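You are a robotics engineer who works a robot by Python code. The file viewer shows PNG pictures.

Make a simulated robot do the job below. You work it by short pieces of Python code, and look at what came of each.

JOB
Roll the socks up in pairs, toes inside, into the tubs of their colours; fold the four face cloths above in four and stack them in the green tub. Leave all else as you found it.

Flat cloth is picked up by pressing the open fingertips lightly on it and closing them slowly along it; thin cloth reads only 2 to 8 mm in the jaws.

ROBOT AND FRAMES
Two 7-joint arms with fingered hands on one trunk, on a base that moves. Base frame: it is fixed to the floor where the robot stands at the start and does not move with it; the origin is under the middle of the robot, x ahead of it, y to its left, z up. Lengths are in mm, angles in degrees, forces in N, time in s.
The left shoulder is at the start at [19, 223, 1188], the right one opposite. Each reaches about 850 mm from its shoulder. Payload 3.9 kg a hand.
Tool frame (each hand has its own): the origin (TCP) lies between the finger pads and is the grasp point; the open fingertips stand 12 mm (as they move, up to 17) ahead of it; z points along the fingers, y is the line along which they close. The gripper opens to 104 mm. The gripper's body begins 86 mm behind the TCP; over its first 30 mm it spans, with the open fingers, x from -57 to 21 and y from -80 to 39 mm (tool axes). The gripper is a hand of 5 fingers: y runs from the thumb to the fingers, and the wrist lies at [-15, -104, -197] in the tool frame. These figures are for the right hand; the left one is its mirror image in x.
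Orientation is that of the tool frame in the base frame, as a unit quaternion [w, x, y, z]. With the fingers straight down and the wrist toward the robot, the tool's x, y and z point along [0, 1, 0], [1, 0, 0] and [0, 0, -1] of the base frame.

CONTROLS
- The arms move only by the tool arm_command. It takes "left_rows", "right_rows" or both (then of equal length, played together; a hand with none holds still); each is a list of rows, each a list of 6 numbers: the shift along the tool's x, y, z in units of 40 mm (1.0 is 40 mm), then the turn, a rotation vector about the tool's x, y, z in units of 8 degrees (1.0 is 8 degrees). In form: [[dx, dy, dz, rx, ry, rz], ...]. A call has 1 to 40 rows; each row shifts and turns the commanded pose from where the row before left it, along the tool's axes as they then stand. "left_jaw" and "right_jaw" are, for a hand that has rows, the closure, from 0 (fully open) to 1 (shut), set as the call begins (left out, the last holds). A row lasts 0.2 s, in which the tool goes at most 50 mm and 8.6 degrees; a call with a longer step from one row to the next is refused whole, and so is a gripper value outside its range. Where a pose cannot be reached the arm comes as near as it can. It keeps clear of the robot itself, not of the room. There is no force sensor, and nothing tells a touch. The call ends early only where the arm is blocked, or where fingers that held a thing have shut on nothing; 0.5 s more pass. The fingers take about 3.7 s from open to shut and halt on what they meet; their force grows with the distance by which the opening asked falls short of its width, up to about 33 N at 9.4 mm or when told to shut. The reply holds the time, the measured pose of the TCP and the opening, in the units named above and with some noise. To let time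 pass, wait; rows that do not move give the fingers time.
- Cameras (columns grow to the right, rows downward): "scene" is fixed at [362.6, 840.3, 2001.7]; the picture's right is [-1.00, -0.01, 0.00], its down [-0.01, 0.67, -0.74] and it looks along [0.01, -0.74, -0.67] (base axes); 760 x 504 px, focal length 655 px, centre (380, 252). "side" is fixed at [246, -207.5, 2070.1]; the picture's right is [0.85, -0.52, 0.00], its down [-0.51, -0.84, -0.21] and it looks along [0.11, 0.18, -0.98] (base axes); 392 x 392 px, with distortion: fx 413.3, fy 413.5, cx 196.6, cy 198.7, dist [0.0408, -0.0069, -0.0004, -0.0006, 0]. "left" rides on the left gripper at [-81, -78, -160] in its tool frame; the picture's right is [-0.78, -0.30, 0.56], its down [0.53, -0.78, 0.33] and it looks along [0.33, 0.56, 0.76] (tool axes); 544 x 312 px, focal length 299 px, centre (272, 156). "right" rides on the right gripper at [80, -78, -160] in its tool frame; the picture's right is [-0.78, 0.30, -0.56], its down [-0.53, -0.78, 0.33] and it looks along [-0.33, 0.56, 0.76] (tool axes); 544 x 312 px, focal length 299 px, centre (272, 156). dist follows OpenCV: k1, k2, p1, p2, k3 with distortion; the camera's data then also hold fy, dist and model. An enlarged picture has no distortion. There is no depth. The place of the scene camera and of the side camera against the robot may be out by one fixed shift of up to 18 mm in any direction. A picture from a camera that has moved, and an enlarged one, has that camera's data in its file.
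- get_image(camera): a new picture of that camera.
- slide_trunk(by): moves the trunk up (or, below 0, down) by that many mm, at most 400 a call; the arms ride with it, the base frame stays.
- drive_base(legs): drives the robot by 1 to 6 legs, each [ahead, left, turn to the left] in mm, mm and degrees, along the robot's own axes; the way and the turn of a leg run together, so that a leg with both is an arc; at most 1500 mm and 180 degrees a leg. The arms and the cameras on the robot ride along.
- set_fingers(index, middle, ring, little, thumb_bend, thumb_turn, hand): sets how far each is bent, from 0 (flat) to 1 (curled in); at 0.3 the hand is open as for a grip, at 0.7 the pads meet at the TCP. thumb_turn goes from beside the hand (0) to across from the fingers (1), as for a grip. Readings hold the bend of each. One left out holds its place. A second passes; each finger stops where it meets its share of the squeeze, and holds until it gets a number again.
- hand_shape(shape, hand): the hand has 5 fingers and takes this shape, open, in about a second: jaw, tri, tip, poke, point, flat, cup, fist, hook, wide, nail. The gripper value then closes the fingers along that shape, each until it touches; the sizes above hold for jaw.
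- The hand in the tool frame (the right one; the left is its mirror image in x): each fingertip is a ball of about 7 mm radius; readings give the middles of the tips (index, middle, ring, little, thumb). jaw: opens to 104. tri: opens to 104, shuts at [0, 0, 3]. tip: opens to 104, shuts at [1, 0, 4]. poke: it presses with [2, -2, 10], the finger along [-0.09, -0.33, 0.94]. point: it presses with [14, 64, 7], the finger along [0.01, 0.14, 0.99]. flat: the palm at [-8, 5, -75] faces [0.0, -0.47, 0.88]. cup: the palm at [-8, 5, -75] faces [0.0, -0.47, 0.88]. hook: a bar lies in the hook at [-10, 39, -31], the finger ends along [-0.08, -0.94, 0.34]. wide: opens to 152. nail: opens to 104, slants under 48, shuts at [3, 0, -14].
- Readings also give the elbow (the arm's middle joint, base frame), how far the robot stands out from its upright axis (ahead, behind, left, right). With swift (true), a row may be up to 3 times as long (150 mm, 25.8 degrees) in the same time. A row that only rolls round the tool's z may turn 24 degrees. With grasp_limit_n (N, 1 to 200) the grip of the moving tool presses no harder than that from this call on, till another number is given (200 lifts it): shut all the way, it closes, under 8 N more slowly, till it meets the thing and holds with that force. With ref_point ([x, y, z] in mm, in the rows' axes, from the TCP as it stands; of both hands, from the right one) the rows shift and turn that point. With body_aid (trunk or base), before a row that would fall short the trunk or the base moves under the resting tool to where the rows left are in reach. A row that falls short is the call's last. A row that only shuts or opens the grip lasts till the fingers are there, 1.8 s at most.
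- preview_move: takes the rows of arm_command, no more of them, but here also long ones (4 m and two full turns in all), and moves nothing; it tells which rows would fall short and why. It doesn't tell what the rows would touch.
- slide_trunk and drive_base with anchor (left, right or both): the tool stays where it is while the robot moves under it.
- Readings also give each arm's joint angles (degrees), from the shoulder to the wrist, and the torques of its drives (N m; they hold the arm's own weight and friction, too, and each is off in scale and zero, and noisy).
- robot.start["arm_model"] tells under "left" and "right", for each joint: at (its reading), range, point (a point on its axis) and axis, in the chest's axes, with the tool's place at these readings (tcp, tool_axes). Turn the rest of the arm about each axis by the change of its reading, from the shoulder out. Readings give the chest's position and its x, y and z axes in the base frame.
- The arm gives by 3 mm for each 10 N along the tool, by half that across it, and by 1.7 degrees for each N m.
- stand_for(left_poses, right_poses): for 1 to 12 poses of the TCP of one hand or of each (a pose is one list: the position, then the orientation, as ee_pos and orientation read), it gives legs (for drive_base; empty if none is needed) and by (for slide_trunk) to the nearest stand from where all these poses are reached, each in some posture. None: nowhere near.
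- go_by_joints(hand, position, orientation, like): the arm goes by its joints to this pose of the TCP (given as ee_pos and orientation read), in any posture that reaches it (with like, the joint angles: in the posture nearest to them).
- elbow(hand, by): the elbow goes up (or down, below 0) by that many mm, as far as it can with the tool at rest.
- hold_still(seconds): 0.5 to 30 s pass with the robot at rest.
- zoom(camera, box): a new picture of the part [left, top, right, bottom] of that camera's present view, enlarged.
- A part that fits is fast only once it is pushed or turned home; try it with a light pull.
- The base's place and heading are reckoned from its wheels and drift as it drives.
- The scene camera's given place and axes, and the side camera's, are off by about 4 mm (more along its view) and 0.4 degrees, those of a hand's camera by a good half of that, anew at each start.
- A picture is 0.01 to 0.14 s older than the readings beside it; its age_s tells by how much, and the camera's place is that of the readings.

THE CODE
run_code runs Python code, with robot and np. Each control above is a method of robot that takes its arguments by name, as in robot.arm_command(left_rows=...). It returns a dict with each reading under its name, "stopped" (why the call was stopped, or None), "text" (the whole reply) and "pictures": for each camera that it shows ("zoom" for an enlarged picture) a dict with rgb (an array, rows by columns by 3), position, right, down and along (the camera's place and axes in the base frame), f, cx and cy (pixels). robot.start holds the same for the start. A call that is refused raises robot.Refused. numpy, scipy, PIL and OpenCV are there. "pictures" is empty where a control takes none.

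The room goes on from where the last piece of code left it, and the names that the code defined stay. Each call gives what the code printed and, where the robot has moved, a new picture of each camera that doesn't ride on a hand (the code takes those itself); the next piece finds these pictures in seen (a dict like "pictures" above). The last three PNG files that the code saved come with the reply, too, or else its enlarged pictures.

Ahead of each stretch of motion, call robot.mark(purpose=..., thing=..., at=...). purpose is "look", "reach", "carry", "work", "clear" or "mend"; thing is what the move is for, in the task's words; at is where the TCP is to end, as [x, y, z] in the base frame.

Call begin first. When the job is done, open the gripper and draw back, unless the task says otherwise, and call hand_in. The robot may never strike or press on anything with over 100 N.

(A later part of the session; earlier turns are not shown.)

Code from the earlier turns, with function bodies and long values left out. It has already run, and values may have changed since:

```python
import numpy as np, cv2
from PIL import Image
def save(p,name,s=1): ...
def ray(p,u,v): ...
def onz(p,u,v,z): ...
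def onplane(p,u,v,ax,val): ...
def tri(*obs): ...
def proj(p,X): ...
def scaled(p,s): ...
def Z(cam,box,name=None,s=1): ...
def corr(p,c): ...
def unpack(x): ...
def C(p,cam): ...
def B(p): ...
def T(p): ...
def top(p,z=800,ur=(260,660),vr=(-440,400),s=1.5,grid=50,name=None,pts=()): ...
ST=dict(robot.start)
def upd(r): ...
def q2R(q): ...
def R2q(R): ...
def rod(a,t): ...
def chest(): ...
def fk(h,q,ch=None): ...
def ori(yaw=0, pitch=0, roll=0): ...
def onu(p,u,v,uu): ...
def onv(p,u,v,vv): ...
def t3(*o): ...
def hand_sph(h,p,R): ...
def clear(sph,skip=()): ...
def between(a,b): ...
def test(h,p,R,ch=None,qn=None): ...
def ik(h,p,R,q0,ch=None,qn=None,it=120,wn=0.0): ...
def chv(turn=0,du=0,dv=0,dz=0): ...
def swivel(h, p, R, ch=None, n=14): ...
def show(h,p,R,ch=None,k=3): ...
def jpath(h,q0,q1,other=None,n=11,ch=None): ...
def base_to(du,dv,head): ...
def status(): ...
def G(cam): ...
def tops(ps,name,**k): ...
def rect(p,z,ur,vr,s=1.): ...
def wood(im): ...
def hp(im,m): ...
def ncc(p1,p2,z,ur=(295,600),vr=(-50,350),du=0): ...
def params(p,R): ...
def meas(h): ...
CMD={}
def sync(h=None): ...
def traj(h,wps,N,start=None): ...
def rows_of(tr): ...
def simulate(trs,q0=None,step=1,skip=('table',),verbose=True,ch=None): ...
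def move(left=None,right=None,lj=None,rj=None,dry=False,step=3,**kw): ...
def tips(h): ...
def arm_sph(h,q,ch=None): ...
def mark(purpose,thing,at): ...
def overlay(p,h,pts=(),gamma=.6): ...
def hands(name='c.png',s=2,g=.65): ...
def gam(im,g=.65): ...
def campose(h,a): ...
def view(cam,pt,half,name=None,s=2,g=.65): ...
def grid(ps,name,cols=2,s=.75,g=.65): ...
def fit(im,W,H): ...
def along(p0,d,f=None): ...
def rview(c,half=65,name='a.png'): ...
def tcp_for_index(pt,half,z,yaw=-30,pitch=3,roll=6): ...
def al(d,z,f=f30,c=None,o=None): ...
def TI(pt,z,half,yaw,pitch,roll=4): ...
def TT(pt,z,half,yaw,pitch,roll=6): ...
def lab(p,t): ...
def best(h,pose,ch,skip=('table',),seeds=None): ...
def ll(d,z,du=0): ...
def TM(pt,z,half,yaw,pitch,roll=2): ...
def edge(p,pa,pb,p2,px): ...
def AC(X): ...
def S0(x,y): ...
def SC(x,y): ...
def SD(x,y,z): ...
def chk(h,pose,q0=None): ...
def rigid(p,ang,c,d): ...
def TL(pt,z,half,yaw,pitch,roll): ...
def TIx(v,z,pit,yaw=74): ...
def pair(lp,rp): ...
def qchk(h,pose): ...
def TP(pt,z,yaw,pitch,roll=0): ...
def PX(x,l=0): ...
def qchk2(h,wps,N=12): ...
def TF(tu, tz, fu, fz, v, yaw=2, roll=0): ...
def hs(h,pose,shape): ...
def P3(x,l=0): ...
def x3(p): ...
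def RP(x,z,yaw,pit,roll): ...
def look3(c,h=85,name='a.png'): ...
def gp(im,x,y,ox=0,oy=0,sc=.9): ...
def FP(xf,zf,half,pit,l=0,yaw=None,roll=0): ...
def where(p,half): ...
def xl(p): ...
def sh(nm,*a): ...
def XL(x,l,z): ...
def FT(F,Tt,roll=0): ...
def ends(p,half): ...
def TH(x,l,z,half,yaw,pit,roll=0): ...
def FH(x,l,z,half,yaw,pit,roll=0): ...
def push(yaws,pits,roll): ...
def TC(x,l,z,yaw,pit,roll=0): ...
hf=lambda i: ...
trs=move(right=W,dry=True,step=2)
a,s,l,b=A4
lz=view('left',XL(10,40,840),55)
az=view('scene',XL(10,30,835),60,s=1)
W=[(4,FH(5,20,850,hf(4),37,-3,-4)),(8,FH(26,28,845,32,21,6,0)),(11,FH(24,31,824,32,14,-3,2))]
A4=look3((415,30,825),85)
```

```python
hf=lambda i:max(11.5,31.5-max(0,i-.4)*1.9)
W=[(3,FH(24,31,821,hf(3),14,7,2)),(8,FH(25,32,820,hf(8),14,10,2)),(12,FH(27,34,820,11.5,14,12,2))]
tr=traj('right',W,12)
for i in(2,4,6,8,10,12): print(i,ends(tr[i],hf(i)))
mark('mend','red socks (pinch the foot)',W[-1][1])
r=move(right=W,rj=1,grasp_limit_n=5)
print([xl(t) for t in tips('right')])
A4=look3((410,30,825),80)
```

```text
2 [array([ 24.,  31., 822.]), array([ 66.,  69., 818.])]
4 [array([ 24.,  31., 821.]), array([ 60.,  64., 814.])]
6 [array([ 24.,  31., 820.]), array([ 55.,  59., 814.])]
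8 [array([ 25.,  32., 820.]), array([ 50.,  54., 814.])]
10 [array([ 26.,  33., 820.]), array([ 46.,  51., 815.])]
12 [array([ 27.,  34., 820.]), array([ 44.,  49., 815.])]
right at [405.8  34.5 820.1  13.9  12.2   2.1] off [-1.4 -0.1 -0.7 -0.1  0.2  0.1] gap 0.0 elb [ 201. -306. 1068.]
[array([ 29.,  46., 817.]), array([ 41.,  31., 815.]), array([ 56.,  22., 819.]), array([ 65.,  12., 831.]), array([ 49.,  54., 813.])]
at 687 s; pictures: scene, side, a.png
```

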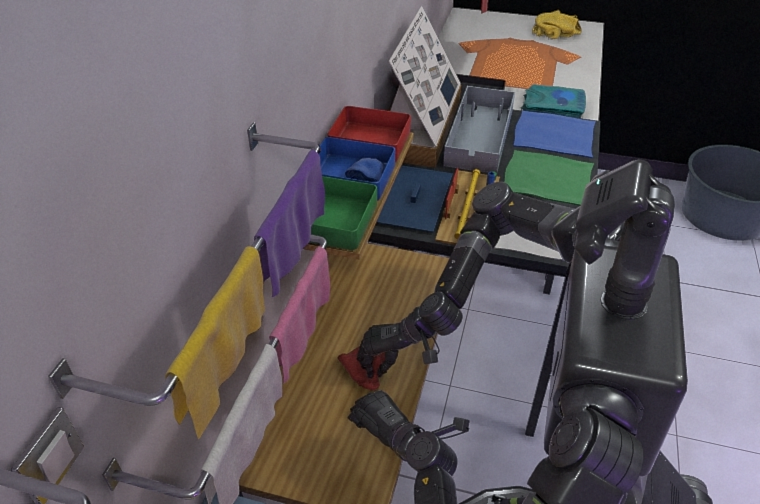

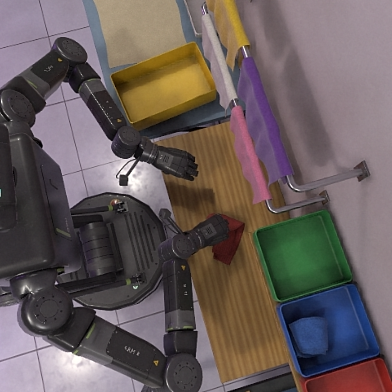

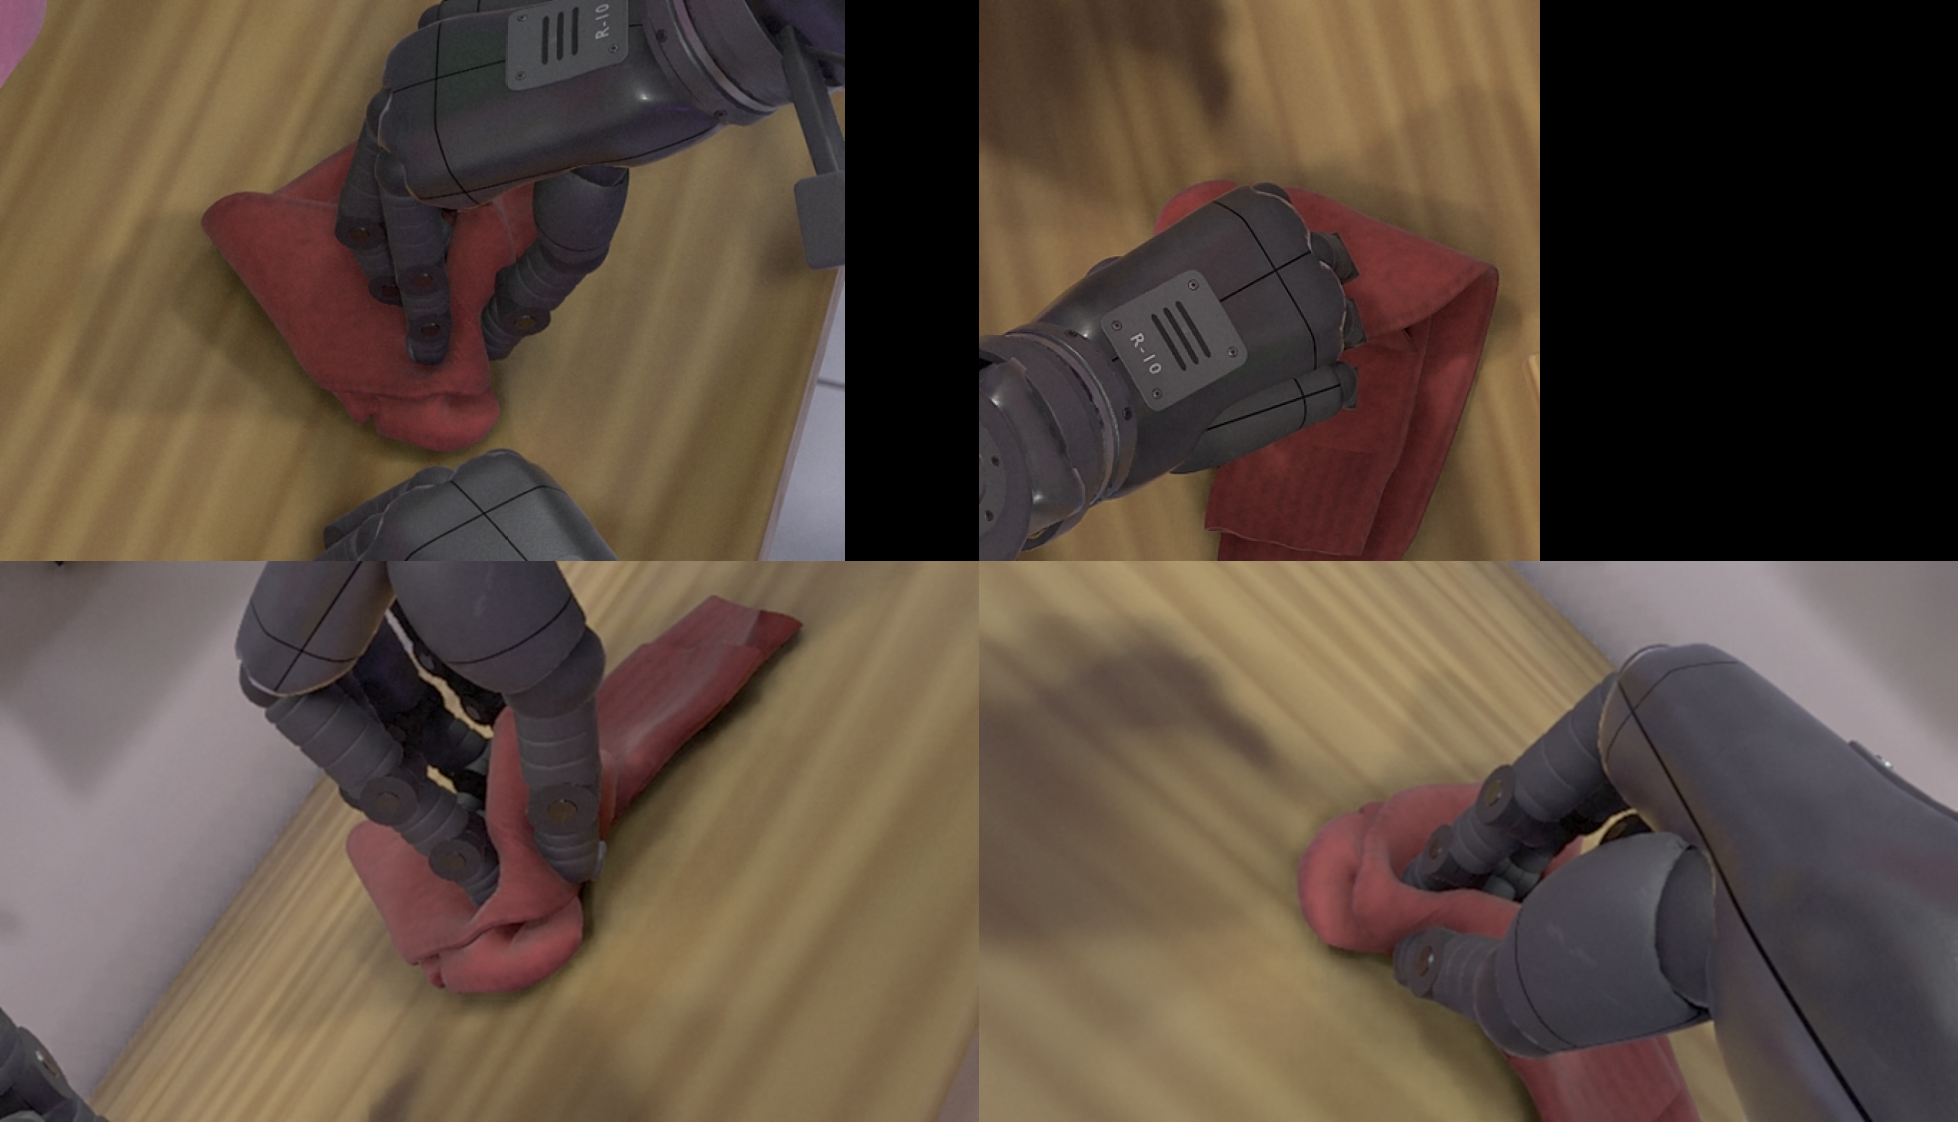

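```python
print(xl(CMD['right'][:3]))
W=[(2,TC(37,41,830,17,14,2)),(6,TC(34,30,852,34,20,3))]
trs={'right':traj('right',W,6)};simulate(trs,step=3)
mark('mend','red socks (re-lay the foot)',W[-1][1])
r=move(right=W)
print([xl(t) for t in tips('right')])
A4=look3((415,25,832),85)
```

```text
[ 36.  42. 821.]
 0 r [ 64  45 -97 119   9 -61  85] e0 [(127, 'lowcloth', 'kn'), (140, 'shelf', 'heel')] | (90, 'kn', 'cam')
 3 r [ 65  49 -98 121   6 -53  81] e0 [(112, 'lowcloth', 'kn'), (129, 'shelf', 'heel')] | (98, 'fm', 'kn')
 6 r [  69   54 -100  118    7  -32   74] e0 [(93, 'lowcloth', 'kn'), (110, 'shelf', 'heel')] | (105, 'fm', 'kn')
right at [417.1  29.1 850.2  33.9  20.2   3.2] off [-1.  -0.5 -1.8 -0.1  0.2  0.2] gap 0.0 elb [ 174. -343. 1102.]
[array([ 29.,  36., 848.]), array([ 34.,  18., 846.]), array([ 46.,   6., 848.]), array([ 52.,  -8., 860.]), array([ 46.,  37., 842.])]
at 689 s; pictures: scene, side, a.png
```

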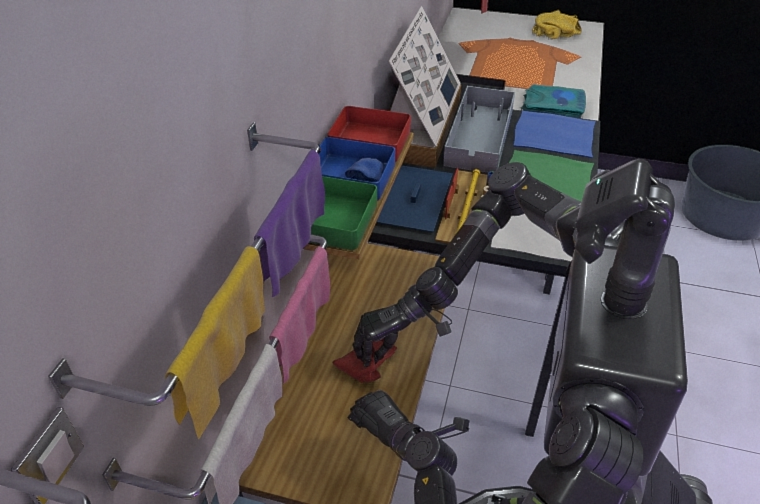

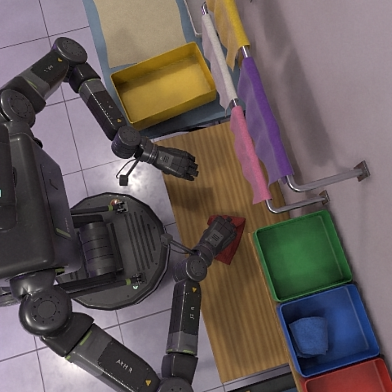

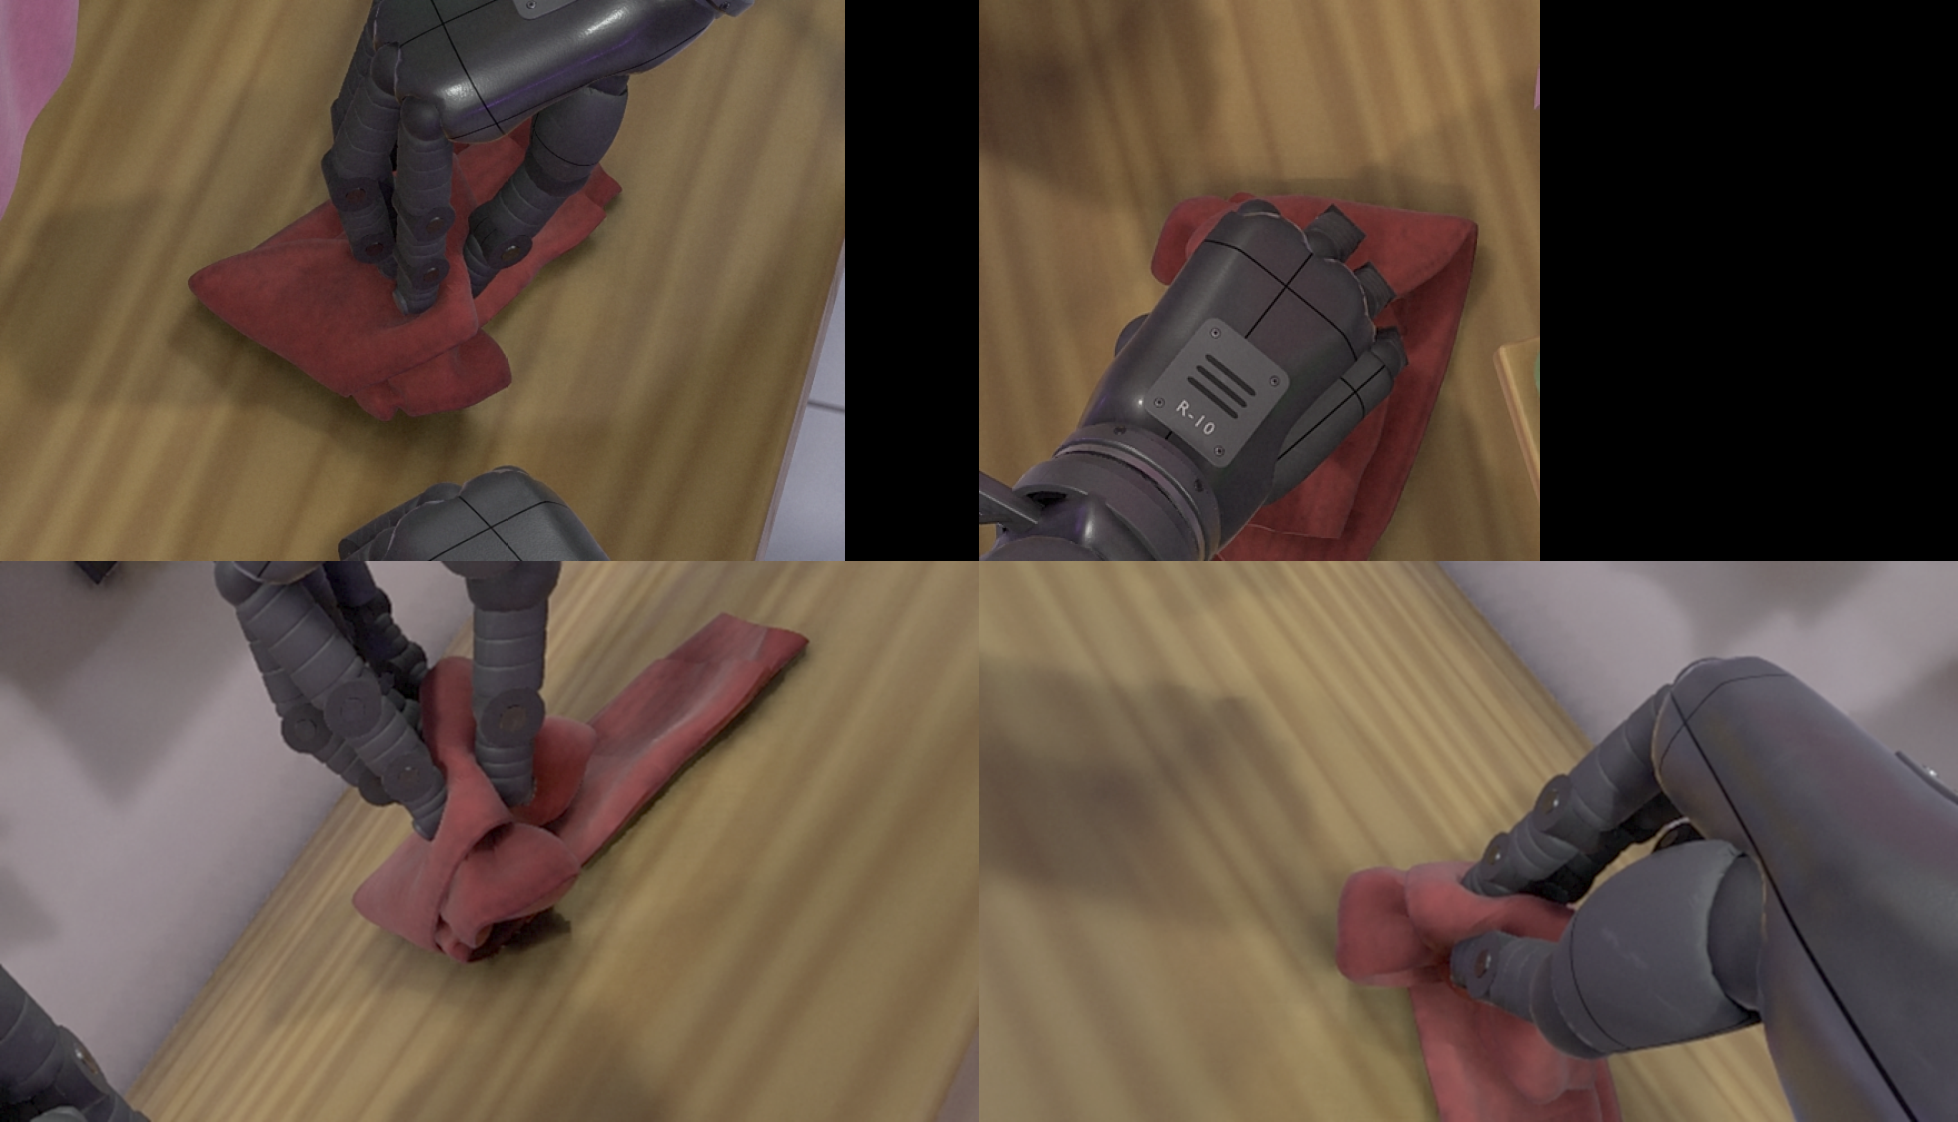

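```python
a,s,l,b=A4
s2=view('side',(420,0,815),105,s=1.5)
i1=top(s2,z=812,ur=(320,520),vr=(-110,90),s=3,grid=20);i2=top(a,z=812,ur=(320,520),vr=(-110,90),s=3,grid=20)
bz=view('right',XL(45,20,825),55);lz=view('left',XL(35,30,828),52)
im=np.hstack([np.array(i1),np.array(i2)])
im2=np.hstack([cv2.resize(gam(p['rgb'],.55),(600,344),interpolation=cv2.INTER_AREA) for p in(lz,bz)])
save(np.vstack([im,im2]),'a.png',1.5)
```

```text
at 689 s; pictures: a.png
```

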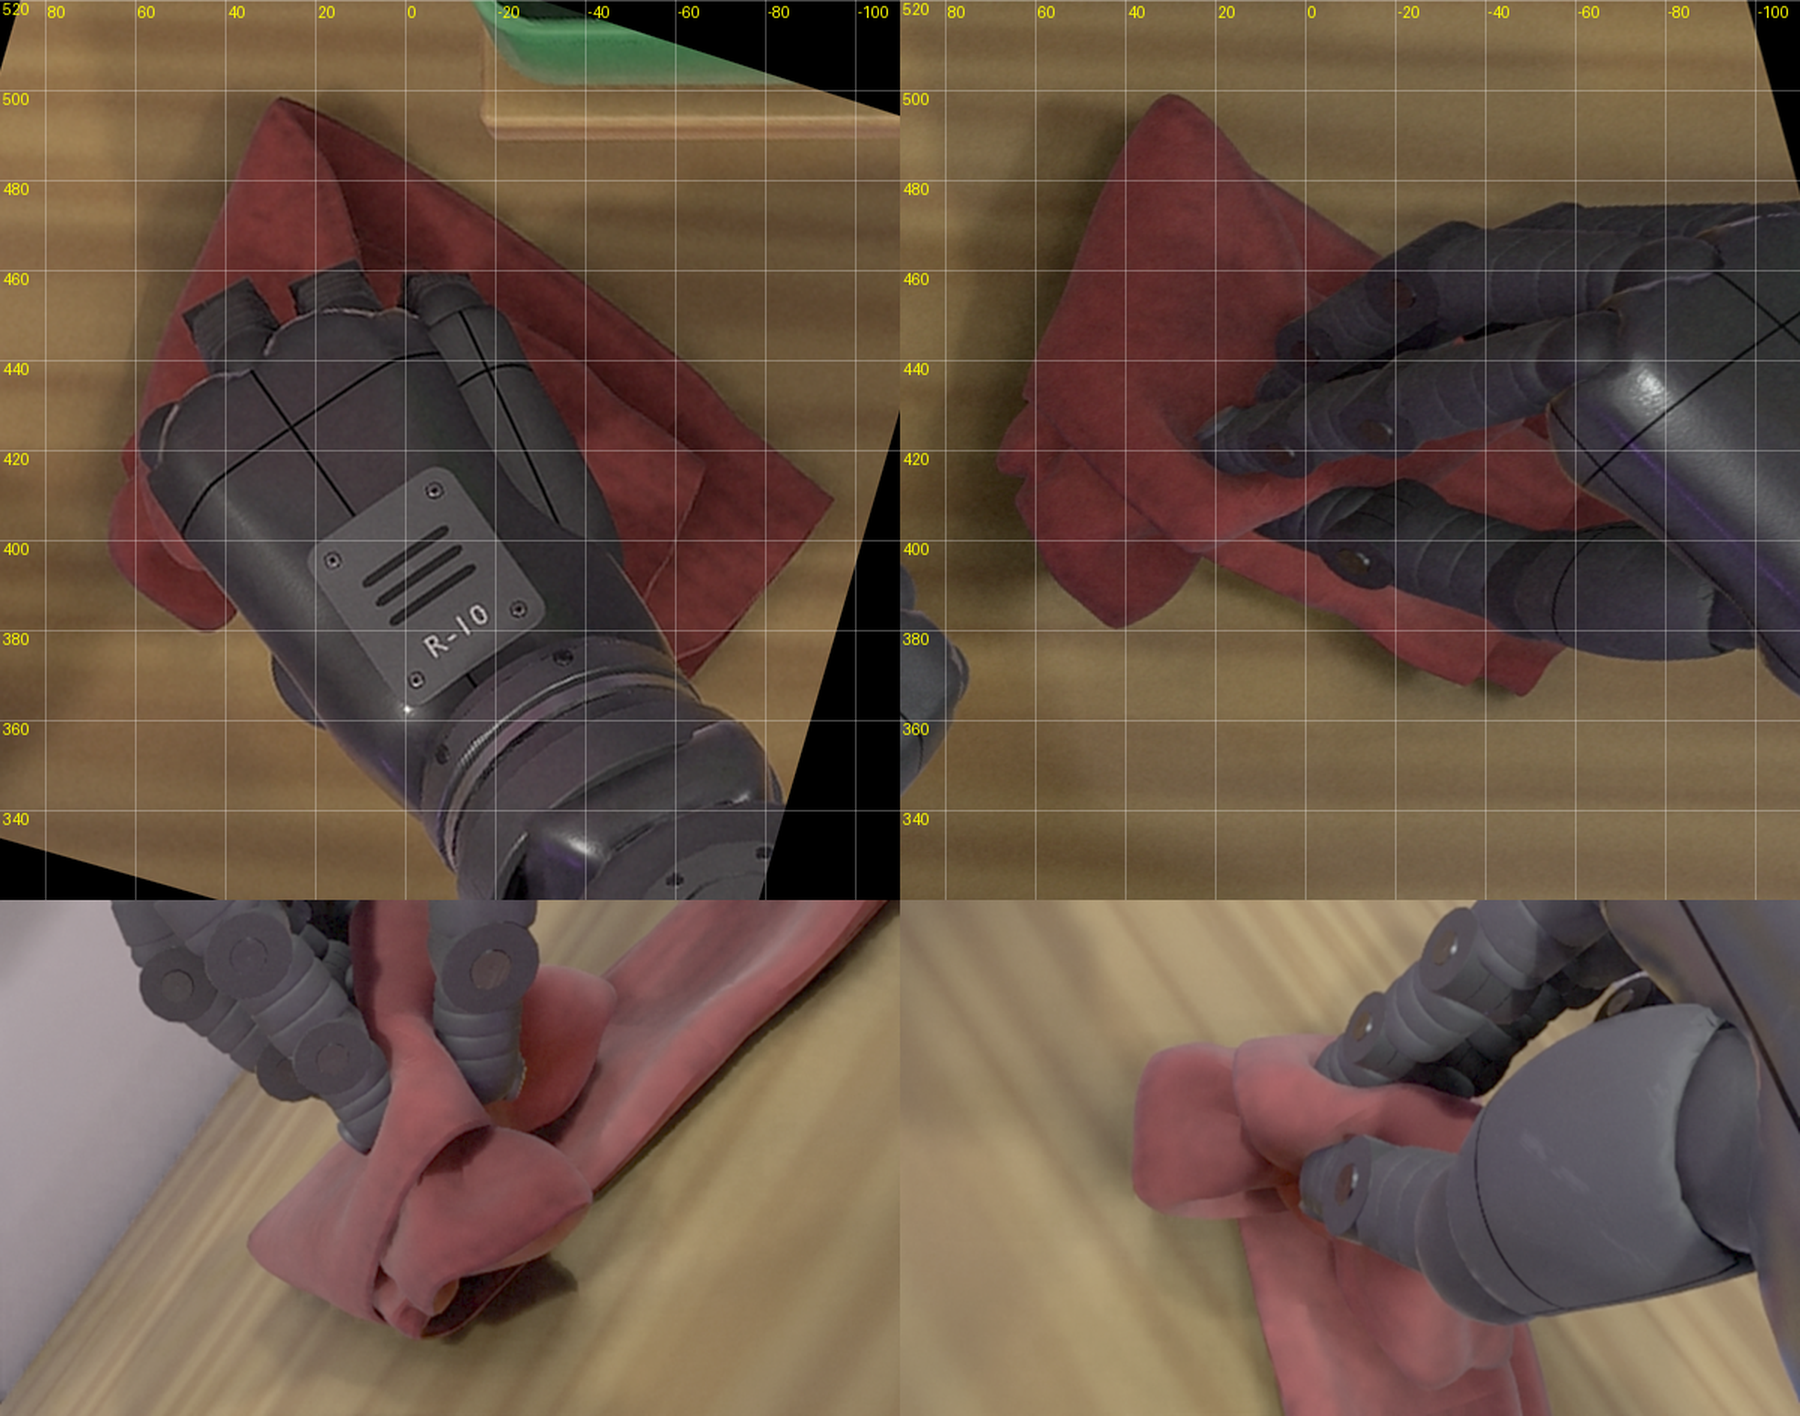

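```python
W=[(5,TC(32,22,850,56,27,-5)),(9,TC(32,20,829,62,20,-5))]
trs=move(right=W,dry=True,step=1)
for i,p in enumerate(trs['right']): print(i,ends(p,10))
```

```text
max step 7.2 5.9
 0 r [  69   54 -100  118    7  -32   74] e0 [(93, 'lowcloth', 'kn'), (110, 'shelf', 'heel')] | (105, 'fm', 'kn')
 1 r [  69   55 -100  117    6  -30   73] e0 [(92, 'lowcloth', 'kn'), (110, 'shelf', 'heel')] | (105, 'fm', 'kn')
 2 r [  69   55 -101  116    4  -25   71] e0 [(91, 'lowcloth', 'kn'), (111, 'shelf', 'heel')] | (104, 'fm', 'fm')
 3 r [  68   56 -101  114    1  -19   70] e0 [(89, 'lowcloth', 'kn'), (112, 'shelf', 'heel')] | (102, 'fm', 'fm')
 4 r [  68   57 -100  111   -2  -12   68] e0 [(88, 'lowcloth', 'kn'), (112, 'shelf', 'heel')] | (100, 'fm', 'fm')
 5 r [  68   57 -101  110   -3   -7   67] e0 [(87, 'lowcloth', 'kn'), (112, 'shelf', 'heel')] | (100, 'fm', 'fm')
 6 r [  72   56 -105  108   -1   -5   66] e0 [(89, 'lowcloth', 'kn'), (107, 'shelf', 'wrist')] | (100, 'fm', 'fm')
 7 r [  77   54 -111  106    1   -3   66] e0 [(93, 'lowcloth', 'kn'), (101, 'shelf', 'wrist')] | (101, 'fm', 'fm')
 8 r [  81   52 -116  105    2   -2   67] e0 [(95, 'shelf', 'wrist'), (98, 'lowcloth', 'kn')] | (103, 'fm', 'fm')
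 9 r [  83   51 -118  104    3   -2   67] e0 [(93, 'shelf', 'wrist'), (100, 'lowcloth', 'kn')] | (104, 'fm', 'fm')
every row is in reach
right fingertips at the last pose, as now bent (base frame): [[416.0, -80.0, 824.0], [430.0, -92.0, 825.0], [437.0, -108.0, 829.0], [445.0, -118.0, 843.0], [409.0, -96.0, 818.0]]
0 [array([ 24.,  26., 852.]), array([ 42.,  33., 845.])]
1 [array([ 24.,  26., 852.]), array([ 41.,  32., 845.])]
2 [array([ 23.,  25., 852.]), array([ 41.,  30., 845.])]
3 [array([ 22.,  24., 852.]), array([ 40.,  26., 844.])]
4 [array([ 22.,  22., 852.]), array([ 40.,  24., 843.])]
5 [array([ 22.,  22., 852.]), array([ 39.,  22., 843.])]
6 [array([ 22.,  21., 848.]), array([ 40.,  21., 839.])]
7 [array([ 21.,  21., 840.]), array([ 40.,  20., 832.])]
8 [array([ 21.,  21., 833.]), array([ 40.,  19., 825.])]
9 [array([ 22.,  21., 829.]), array([ 40.,  19., 822.])]
at 689 s; pictures: scene, side
```

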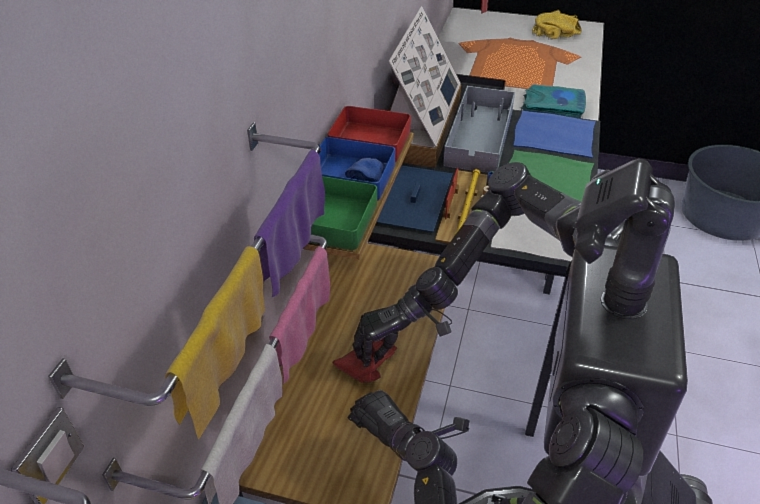

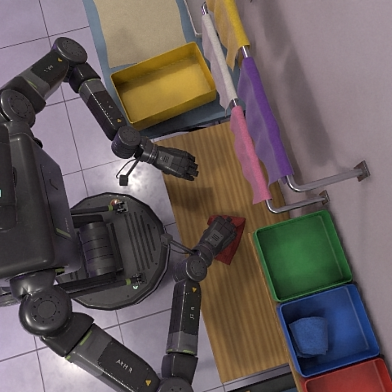

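```python
W=[(5,TC(33,21,853,60,15,-5))]
simulate({'right':traj('right',W,5)},step=5)
r=move(right=W)
print([xl(t) for t in tips('right')])
def look4(c):
    global A4
    a=view('scene',c,90,s=1);s2=view('side',(420,0,815),105,s=1.5)
    i1=top(s2,z=812,ur=(320,520),vr=(-110,90),s=3,grid=20);i2=Image.fromarray(fit(gam(a['rgb'],.7),600,600))
    bz=view('right',c,62);lz=view('left',c,60)
    im=np.hstack([np.array(i1),np.array(i2)])
    im2=np.hstack([cv2.resize(gam(p['rgb'],.55),(600,344),interpolation=cv2.INTER_AREA) for p in(lz,bz)])
    save(np.vstack([im,im2]),'a.png',1.5);A4=(a,s2,lz,bz)
look4(XL(38,18,830))
```

```text
0 r [  69   54 -100  118    7  -32   74] e0 [(93, 'lowcloth', 'kn'), (110, 'shelf', 'heel')] | (105, 'fm', 'kn')
 5 r [  94   48 -126  109   27   -8   51] e0 [(70, 'shelf', 'wrist'), (77, 'lowcloth', 'kn')] | (95, 'fm', 'fm')
right at [425.1  25.6 850.6  59.8  15.   -5.1] off [-1.   0.2 -2.4 -0.2 -0.  -0.1] gap 0.0 elb [ 216. -321. 1183.]
[array([ 30.,  29., 847.]), array([ 28.,  10., 847.]), array([ 34.,  -5., 853.]), array([ 33., -18., 866.]), array([ 46.,  22., 843.])]
at 691 s; pictures: scene, side, a.png
```

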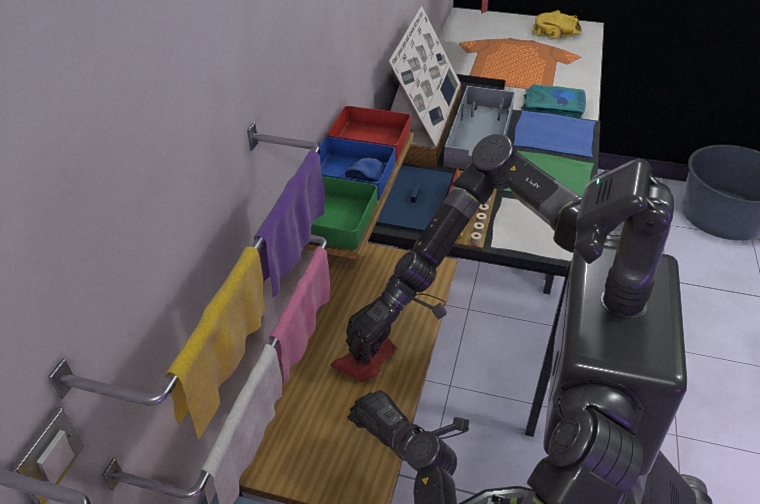

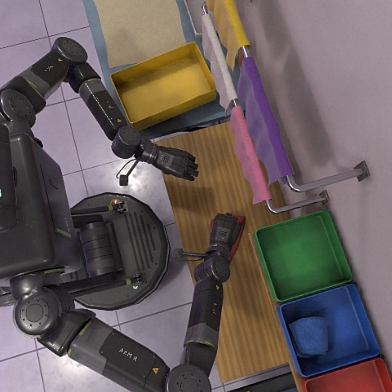

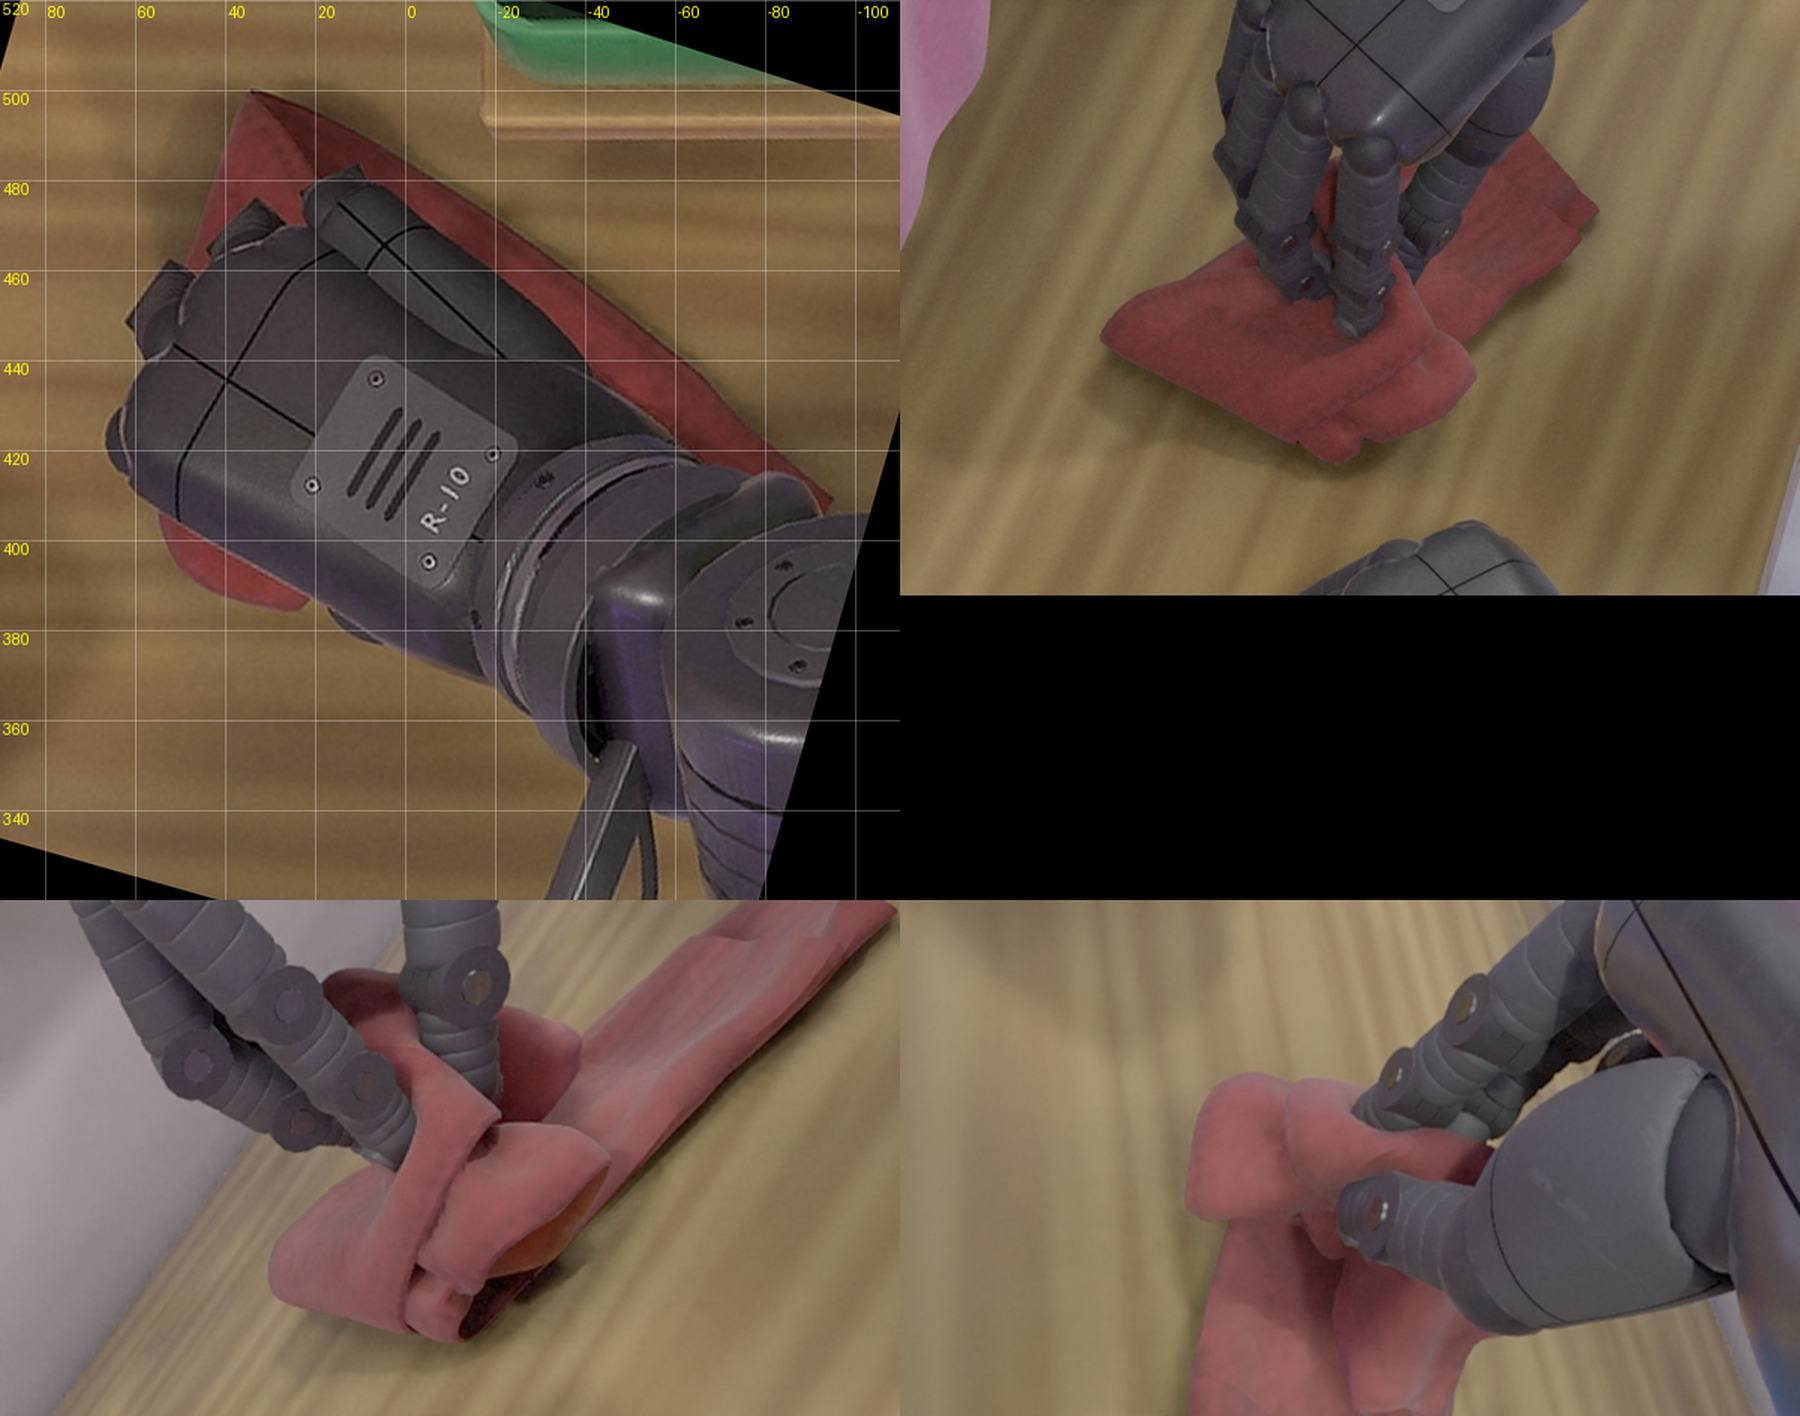

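```python
a,s2,lz,bz=A4
def hl(x,y): return (A4[2],x*1088/900,(y-900)*1088/900)
def hr(x,y): return (A4[3],(x-900)*1088/900,(y-900)*1088/900)
sh('toe tip',hl(580,1040),hr(1380,1408))
sh('B nose',hl(608,1160),hr(1190,1205))
sh('A nose',hl(498,1115),hr(1292,1150))
print([xl(t) for t in tips('right')])
bz=view('right',XL(58,8,830),42);lz=view('left',XL(50,15,835),35)
grid([bz,lz],'a.png',cols=1,s=1,g=.55)
```

```text
toe tip [425. -29. 821.] [ 79.  -8. 821.] [2.0, 2.0]
B nose [388.  21. 820.] [ 58.  50. 820.] [0.1, 0.1]
A nose [400.  25. 841.] [ 48.  42. 841.] [0.7, 0.7]
[array([ 30.,  29., 847.]), array([ 28.,  10., 847.]), array([ 34.,  -5., 853.]), array([ 33., -18., 866.]), array([ 46.,  22., 843.])]
at 694 s; pictures: a.png
```

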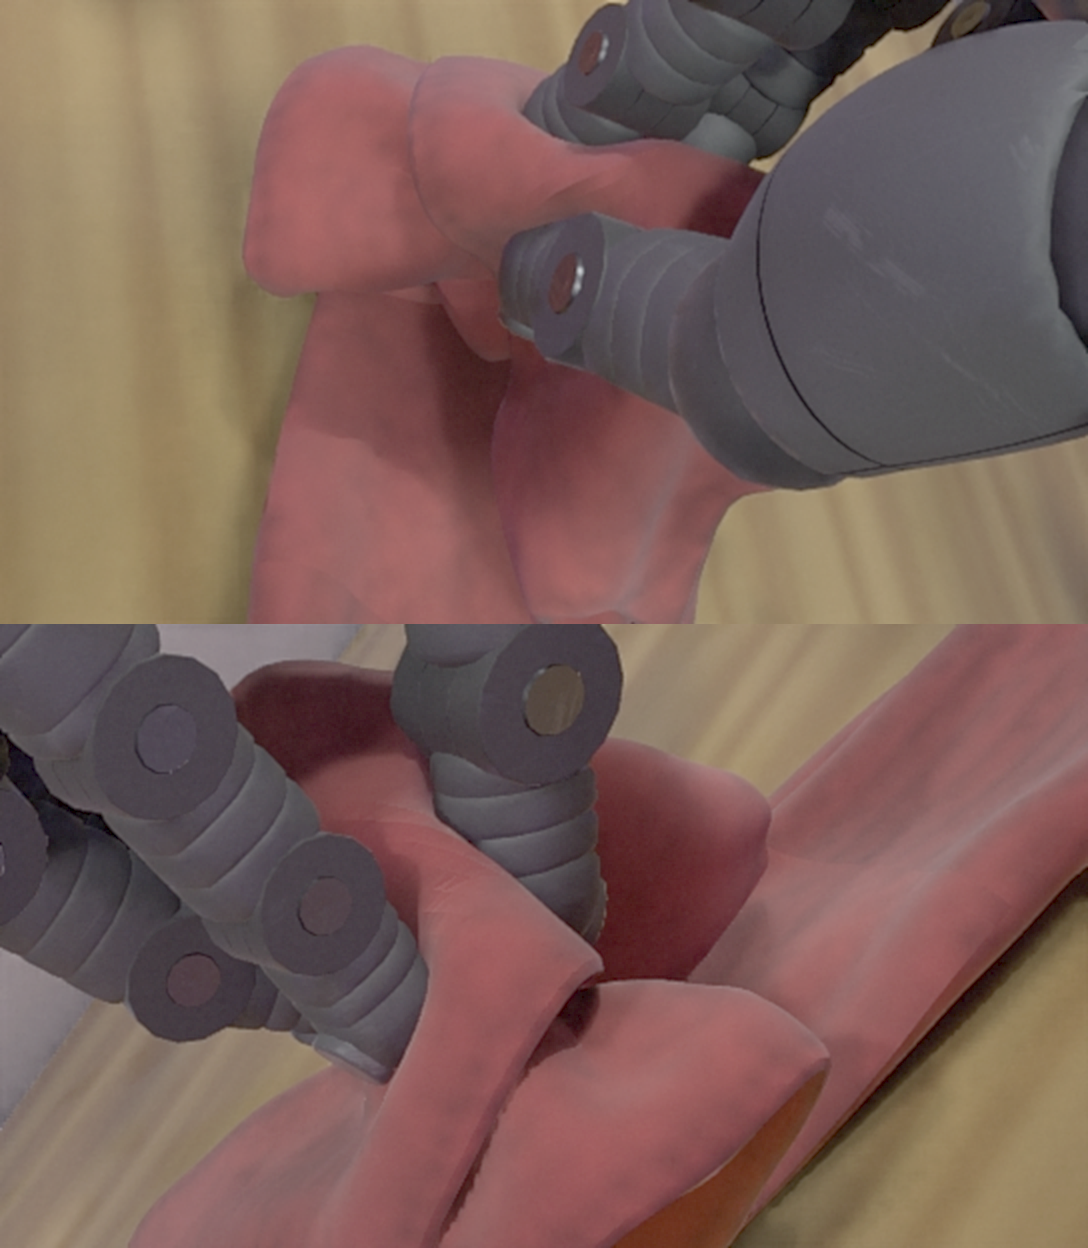

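```python
for yaw,pit,roll in((60,40,-5),(52,40,-5),(46,38,-4),(46,40,4),(68,40,0)):
    W=[(3,TC(26,24,866,(60+yaw)/2,25,(roll-5)/2)),(7,TC(6,24,872,yaw,pit,roll))]
    print(yaw,pit,roll);simulate({'right':traj('right',W,7)},step=2)
```

```text
60 40 -5
 0 r [  94   48 -126  109   26   -8   51] e0 [(70, 'shelf', 'wrist'), (77, 'lowcloth', 'kn')] | (95, 'fm', 'fm')
 2 r [  86   53 -117  109   21   -6   51] e0 [(71, 'lowcloth', 'kn'), (80, 'shelf', 'wrist')] | (93, 'fm', 'fm')
 4 r [  70   56 -100  108   15   -2   50] e0 [(69, 'lowcloth', 'kn'), (95, 'shelf', 'heel')] | (90, 'fm', 'fm')
 6 r [ 52  55 -82 105  10   4  46] e0 [(69, 'lowcloth', 'kn'), (107, 'shelf', 'heel')] | (90, 'fm', 'fm')
 7 r [ 49  55 -79 104  10   6  45] e0 [(69, 'lowcloth', 'kn'), (110, 'shelf', 'heel')] | (89, 'fm', 'fm')
52 40 -5
 0 r [  94   48 -126  109   26   -8   51] e0 [(70, 'shelf', 'wrist'), (77, 'lowcloth', 'kn')] | (95, 'fm', 'fm')
 2 r [  83   53 -114  111   20  -10   52] e0 [(72, 'lowcloth', 'kn'), (85, 'shelf', 'wrist')] | (94, 'fm', 'fm')
 4 r [ 63  57 -93 112   8 -10  55] e0 [(71, 'lowcloth', 'kn'), (100, 'shelf', 'heel')] | (92, 'fm', 'fm')
 6 r [ 42  54 -70 110  -4  -6  57] e0 [(71, 'lowcloth', 'lit'), (112, 'shelf', 'palm')] | (91, 'fm', 'fm')
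 7 r [ 38  53 -66 109  -6  -5  57] e0 [(70, 'lowcloth', 'lit'), (114, 'shelf', 'palm')] | (91, 'fm', 'fm')
46 38 -4
 0 r [  94   48 -126  109   26   -8   51] e0 [(70, 'shelf', 'wrist'), (77, 'lowcloth', 'kn')] | (95, 'fm', 'fm')
 2 r [  81   54 -111  111   19  -12   53] e0 [(72, 'lowcloth', 'kn'), (89, 'shelf', 'wrist')] | (95, 'fm', 'fm')
 4 r [ 61  57 -90 113   5 -15  59] e0 [(72, 'lowcloth', 'kn'), (101, 'shelf', 'heel')] | (94, 'fm', 'fm')
 6 r [ 42  54 -72 113 -10 -15  65] e0 [(72, 'lowcloth', 'lit'), (112, 'shelf', 'palm')] | (92, 'fm', 'fm')
 7 r [ 39  53 -69 113 -12 -15  65] e0 [(71, 'lowcloth', 'lit'), (114, 'shelf', 'palm')] | (92, 'fm', 'fm')
46 40 4
 0 r [  94   48 -126  109   26   -8   51] e0 [(70, 'shelf', 'wrist'), (77, 'lowcloth', 'kn')] | (95, 'fm', 'fm')
 2 r [  84   53 -115  110   22   -8   53] e0 [(72, 'lowcloth', 'kn'), (82, 'shelf', 'wrist')] | (96, 'fm', 'fm')
 4 r [ 64  57 -94 110  13  -7  56] e0 [(72, 'lowcloth', 'kn'), (98, 'shelf', 'heel')] | (97, 'fm', 'fm')
 6 r [ 43  54 -71 108   3  -4  57] e0 [(74, 'lowcloth', 'kn'), (112, 'shelf', 'heel')] | (97, 'fm', 'fm')
 7 r [ 39  53 -68 108   2  -3  57] e0 [(74, 'lowcloth', 'lit'), (115, 'shelf', 'heel')] | (97, 'fm', 'fm')
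68 40 0
 0 r [  94   48 -126  109   26   -8   51] e0 [(70, 'shelf', 'wrist'), (77, 'lowcloth', 'kn')] | (95, 'fm', 'fm')
 2 r [  91   51 -123  107   24    0   50] e0 [(70, 'lowcloth', 'kn'), (71, 'shelf', 'wrist')] | (92, 'fm', 'fm')
 4 r [  83   53 -115  103   23   10   48] e0 [(67, 'lowcloth', 'kn'), (78, 'shelf', 'wrist')] | (91, 'fm', 'fm')
 6 r [  74   52 -108   96   23   22   44] e0 [(66, 'lowcloth', 'kn'), (91, 'shelf', 'wrist')] | (91, 'fm', 'fm')
 7 r [  73   52 -107   95   24   24   43] e0 [(66, 'lowcloth', 'kn'), (94, 'shelf', 'wrist')] | (91, 'fm', 'fm')
at 694 s; pictures: none, as the robot has not moved
```

```python
W=[(3,TC(29,24,866,61,26,-2)),(7,TC(12,25,870,63,43,2))]
r=move(right=W)
print([xl(t) for t in tips('right')],ST['right_joint angles'])
look4(XL(25,15,838))
```

```text
right at [433.1  45.2 868.2  63.   43.2   1.9] off [-1.4  0.2 -1.8 -0.   0.2 -0.1] gap 0.0 elb [ 163. -341. 1077.]
[array([  8.,  34., 868.]), array([  5.,  16., 866.]), array([ 10.,  -1., 867.]), array([ 13., -16., 878.]), array([ 21.,  27., 856.])] [60.3, 54.1, -93.0, 96.9, 19.6, 21.8, 43.5]
at 700 s; pictures: scene, side, a.png
```

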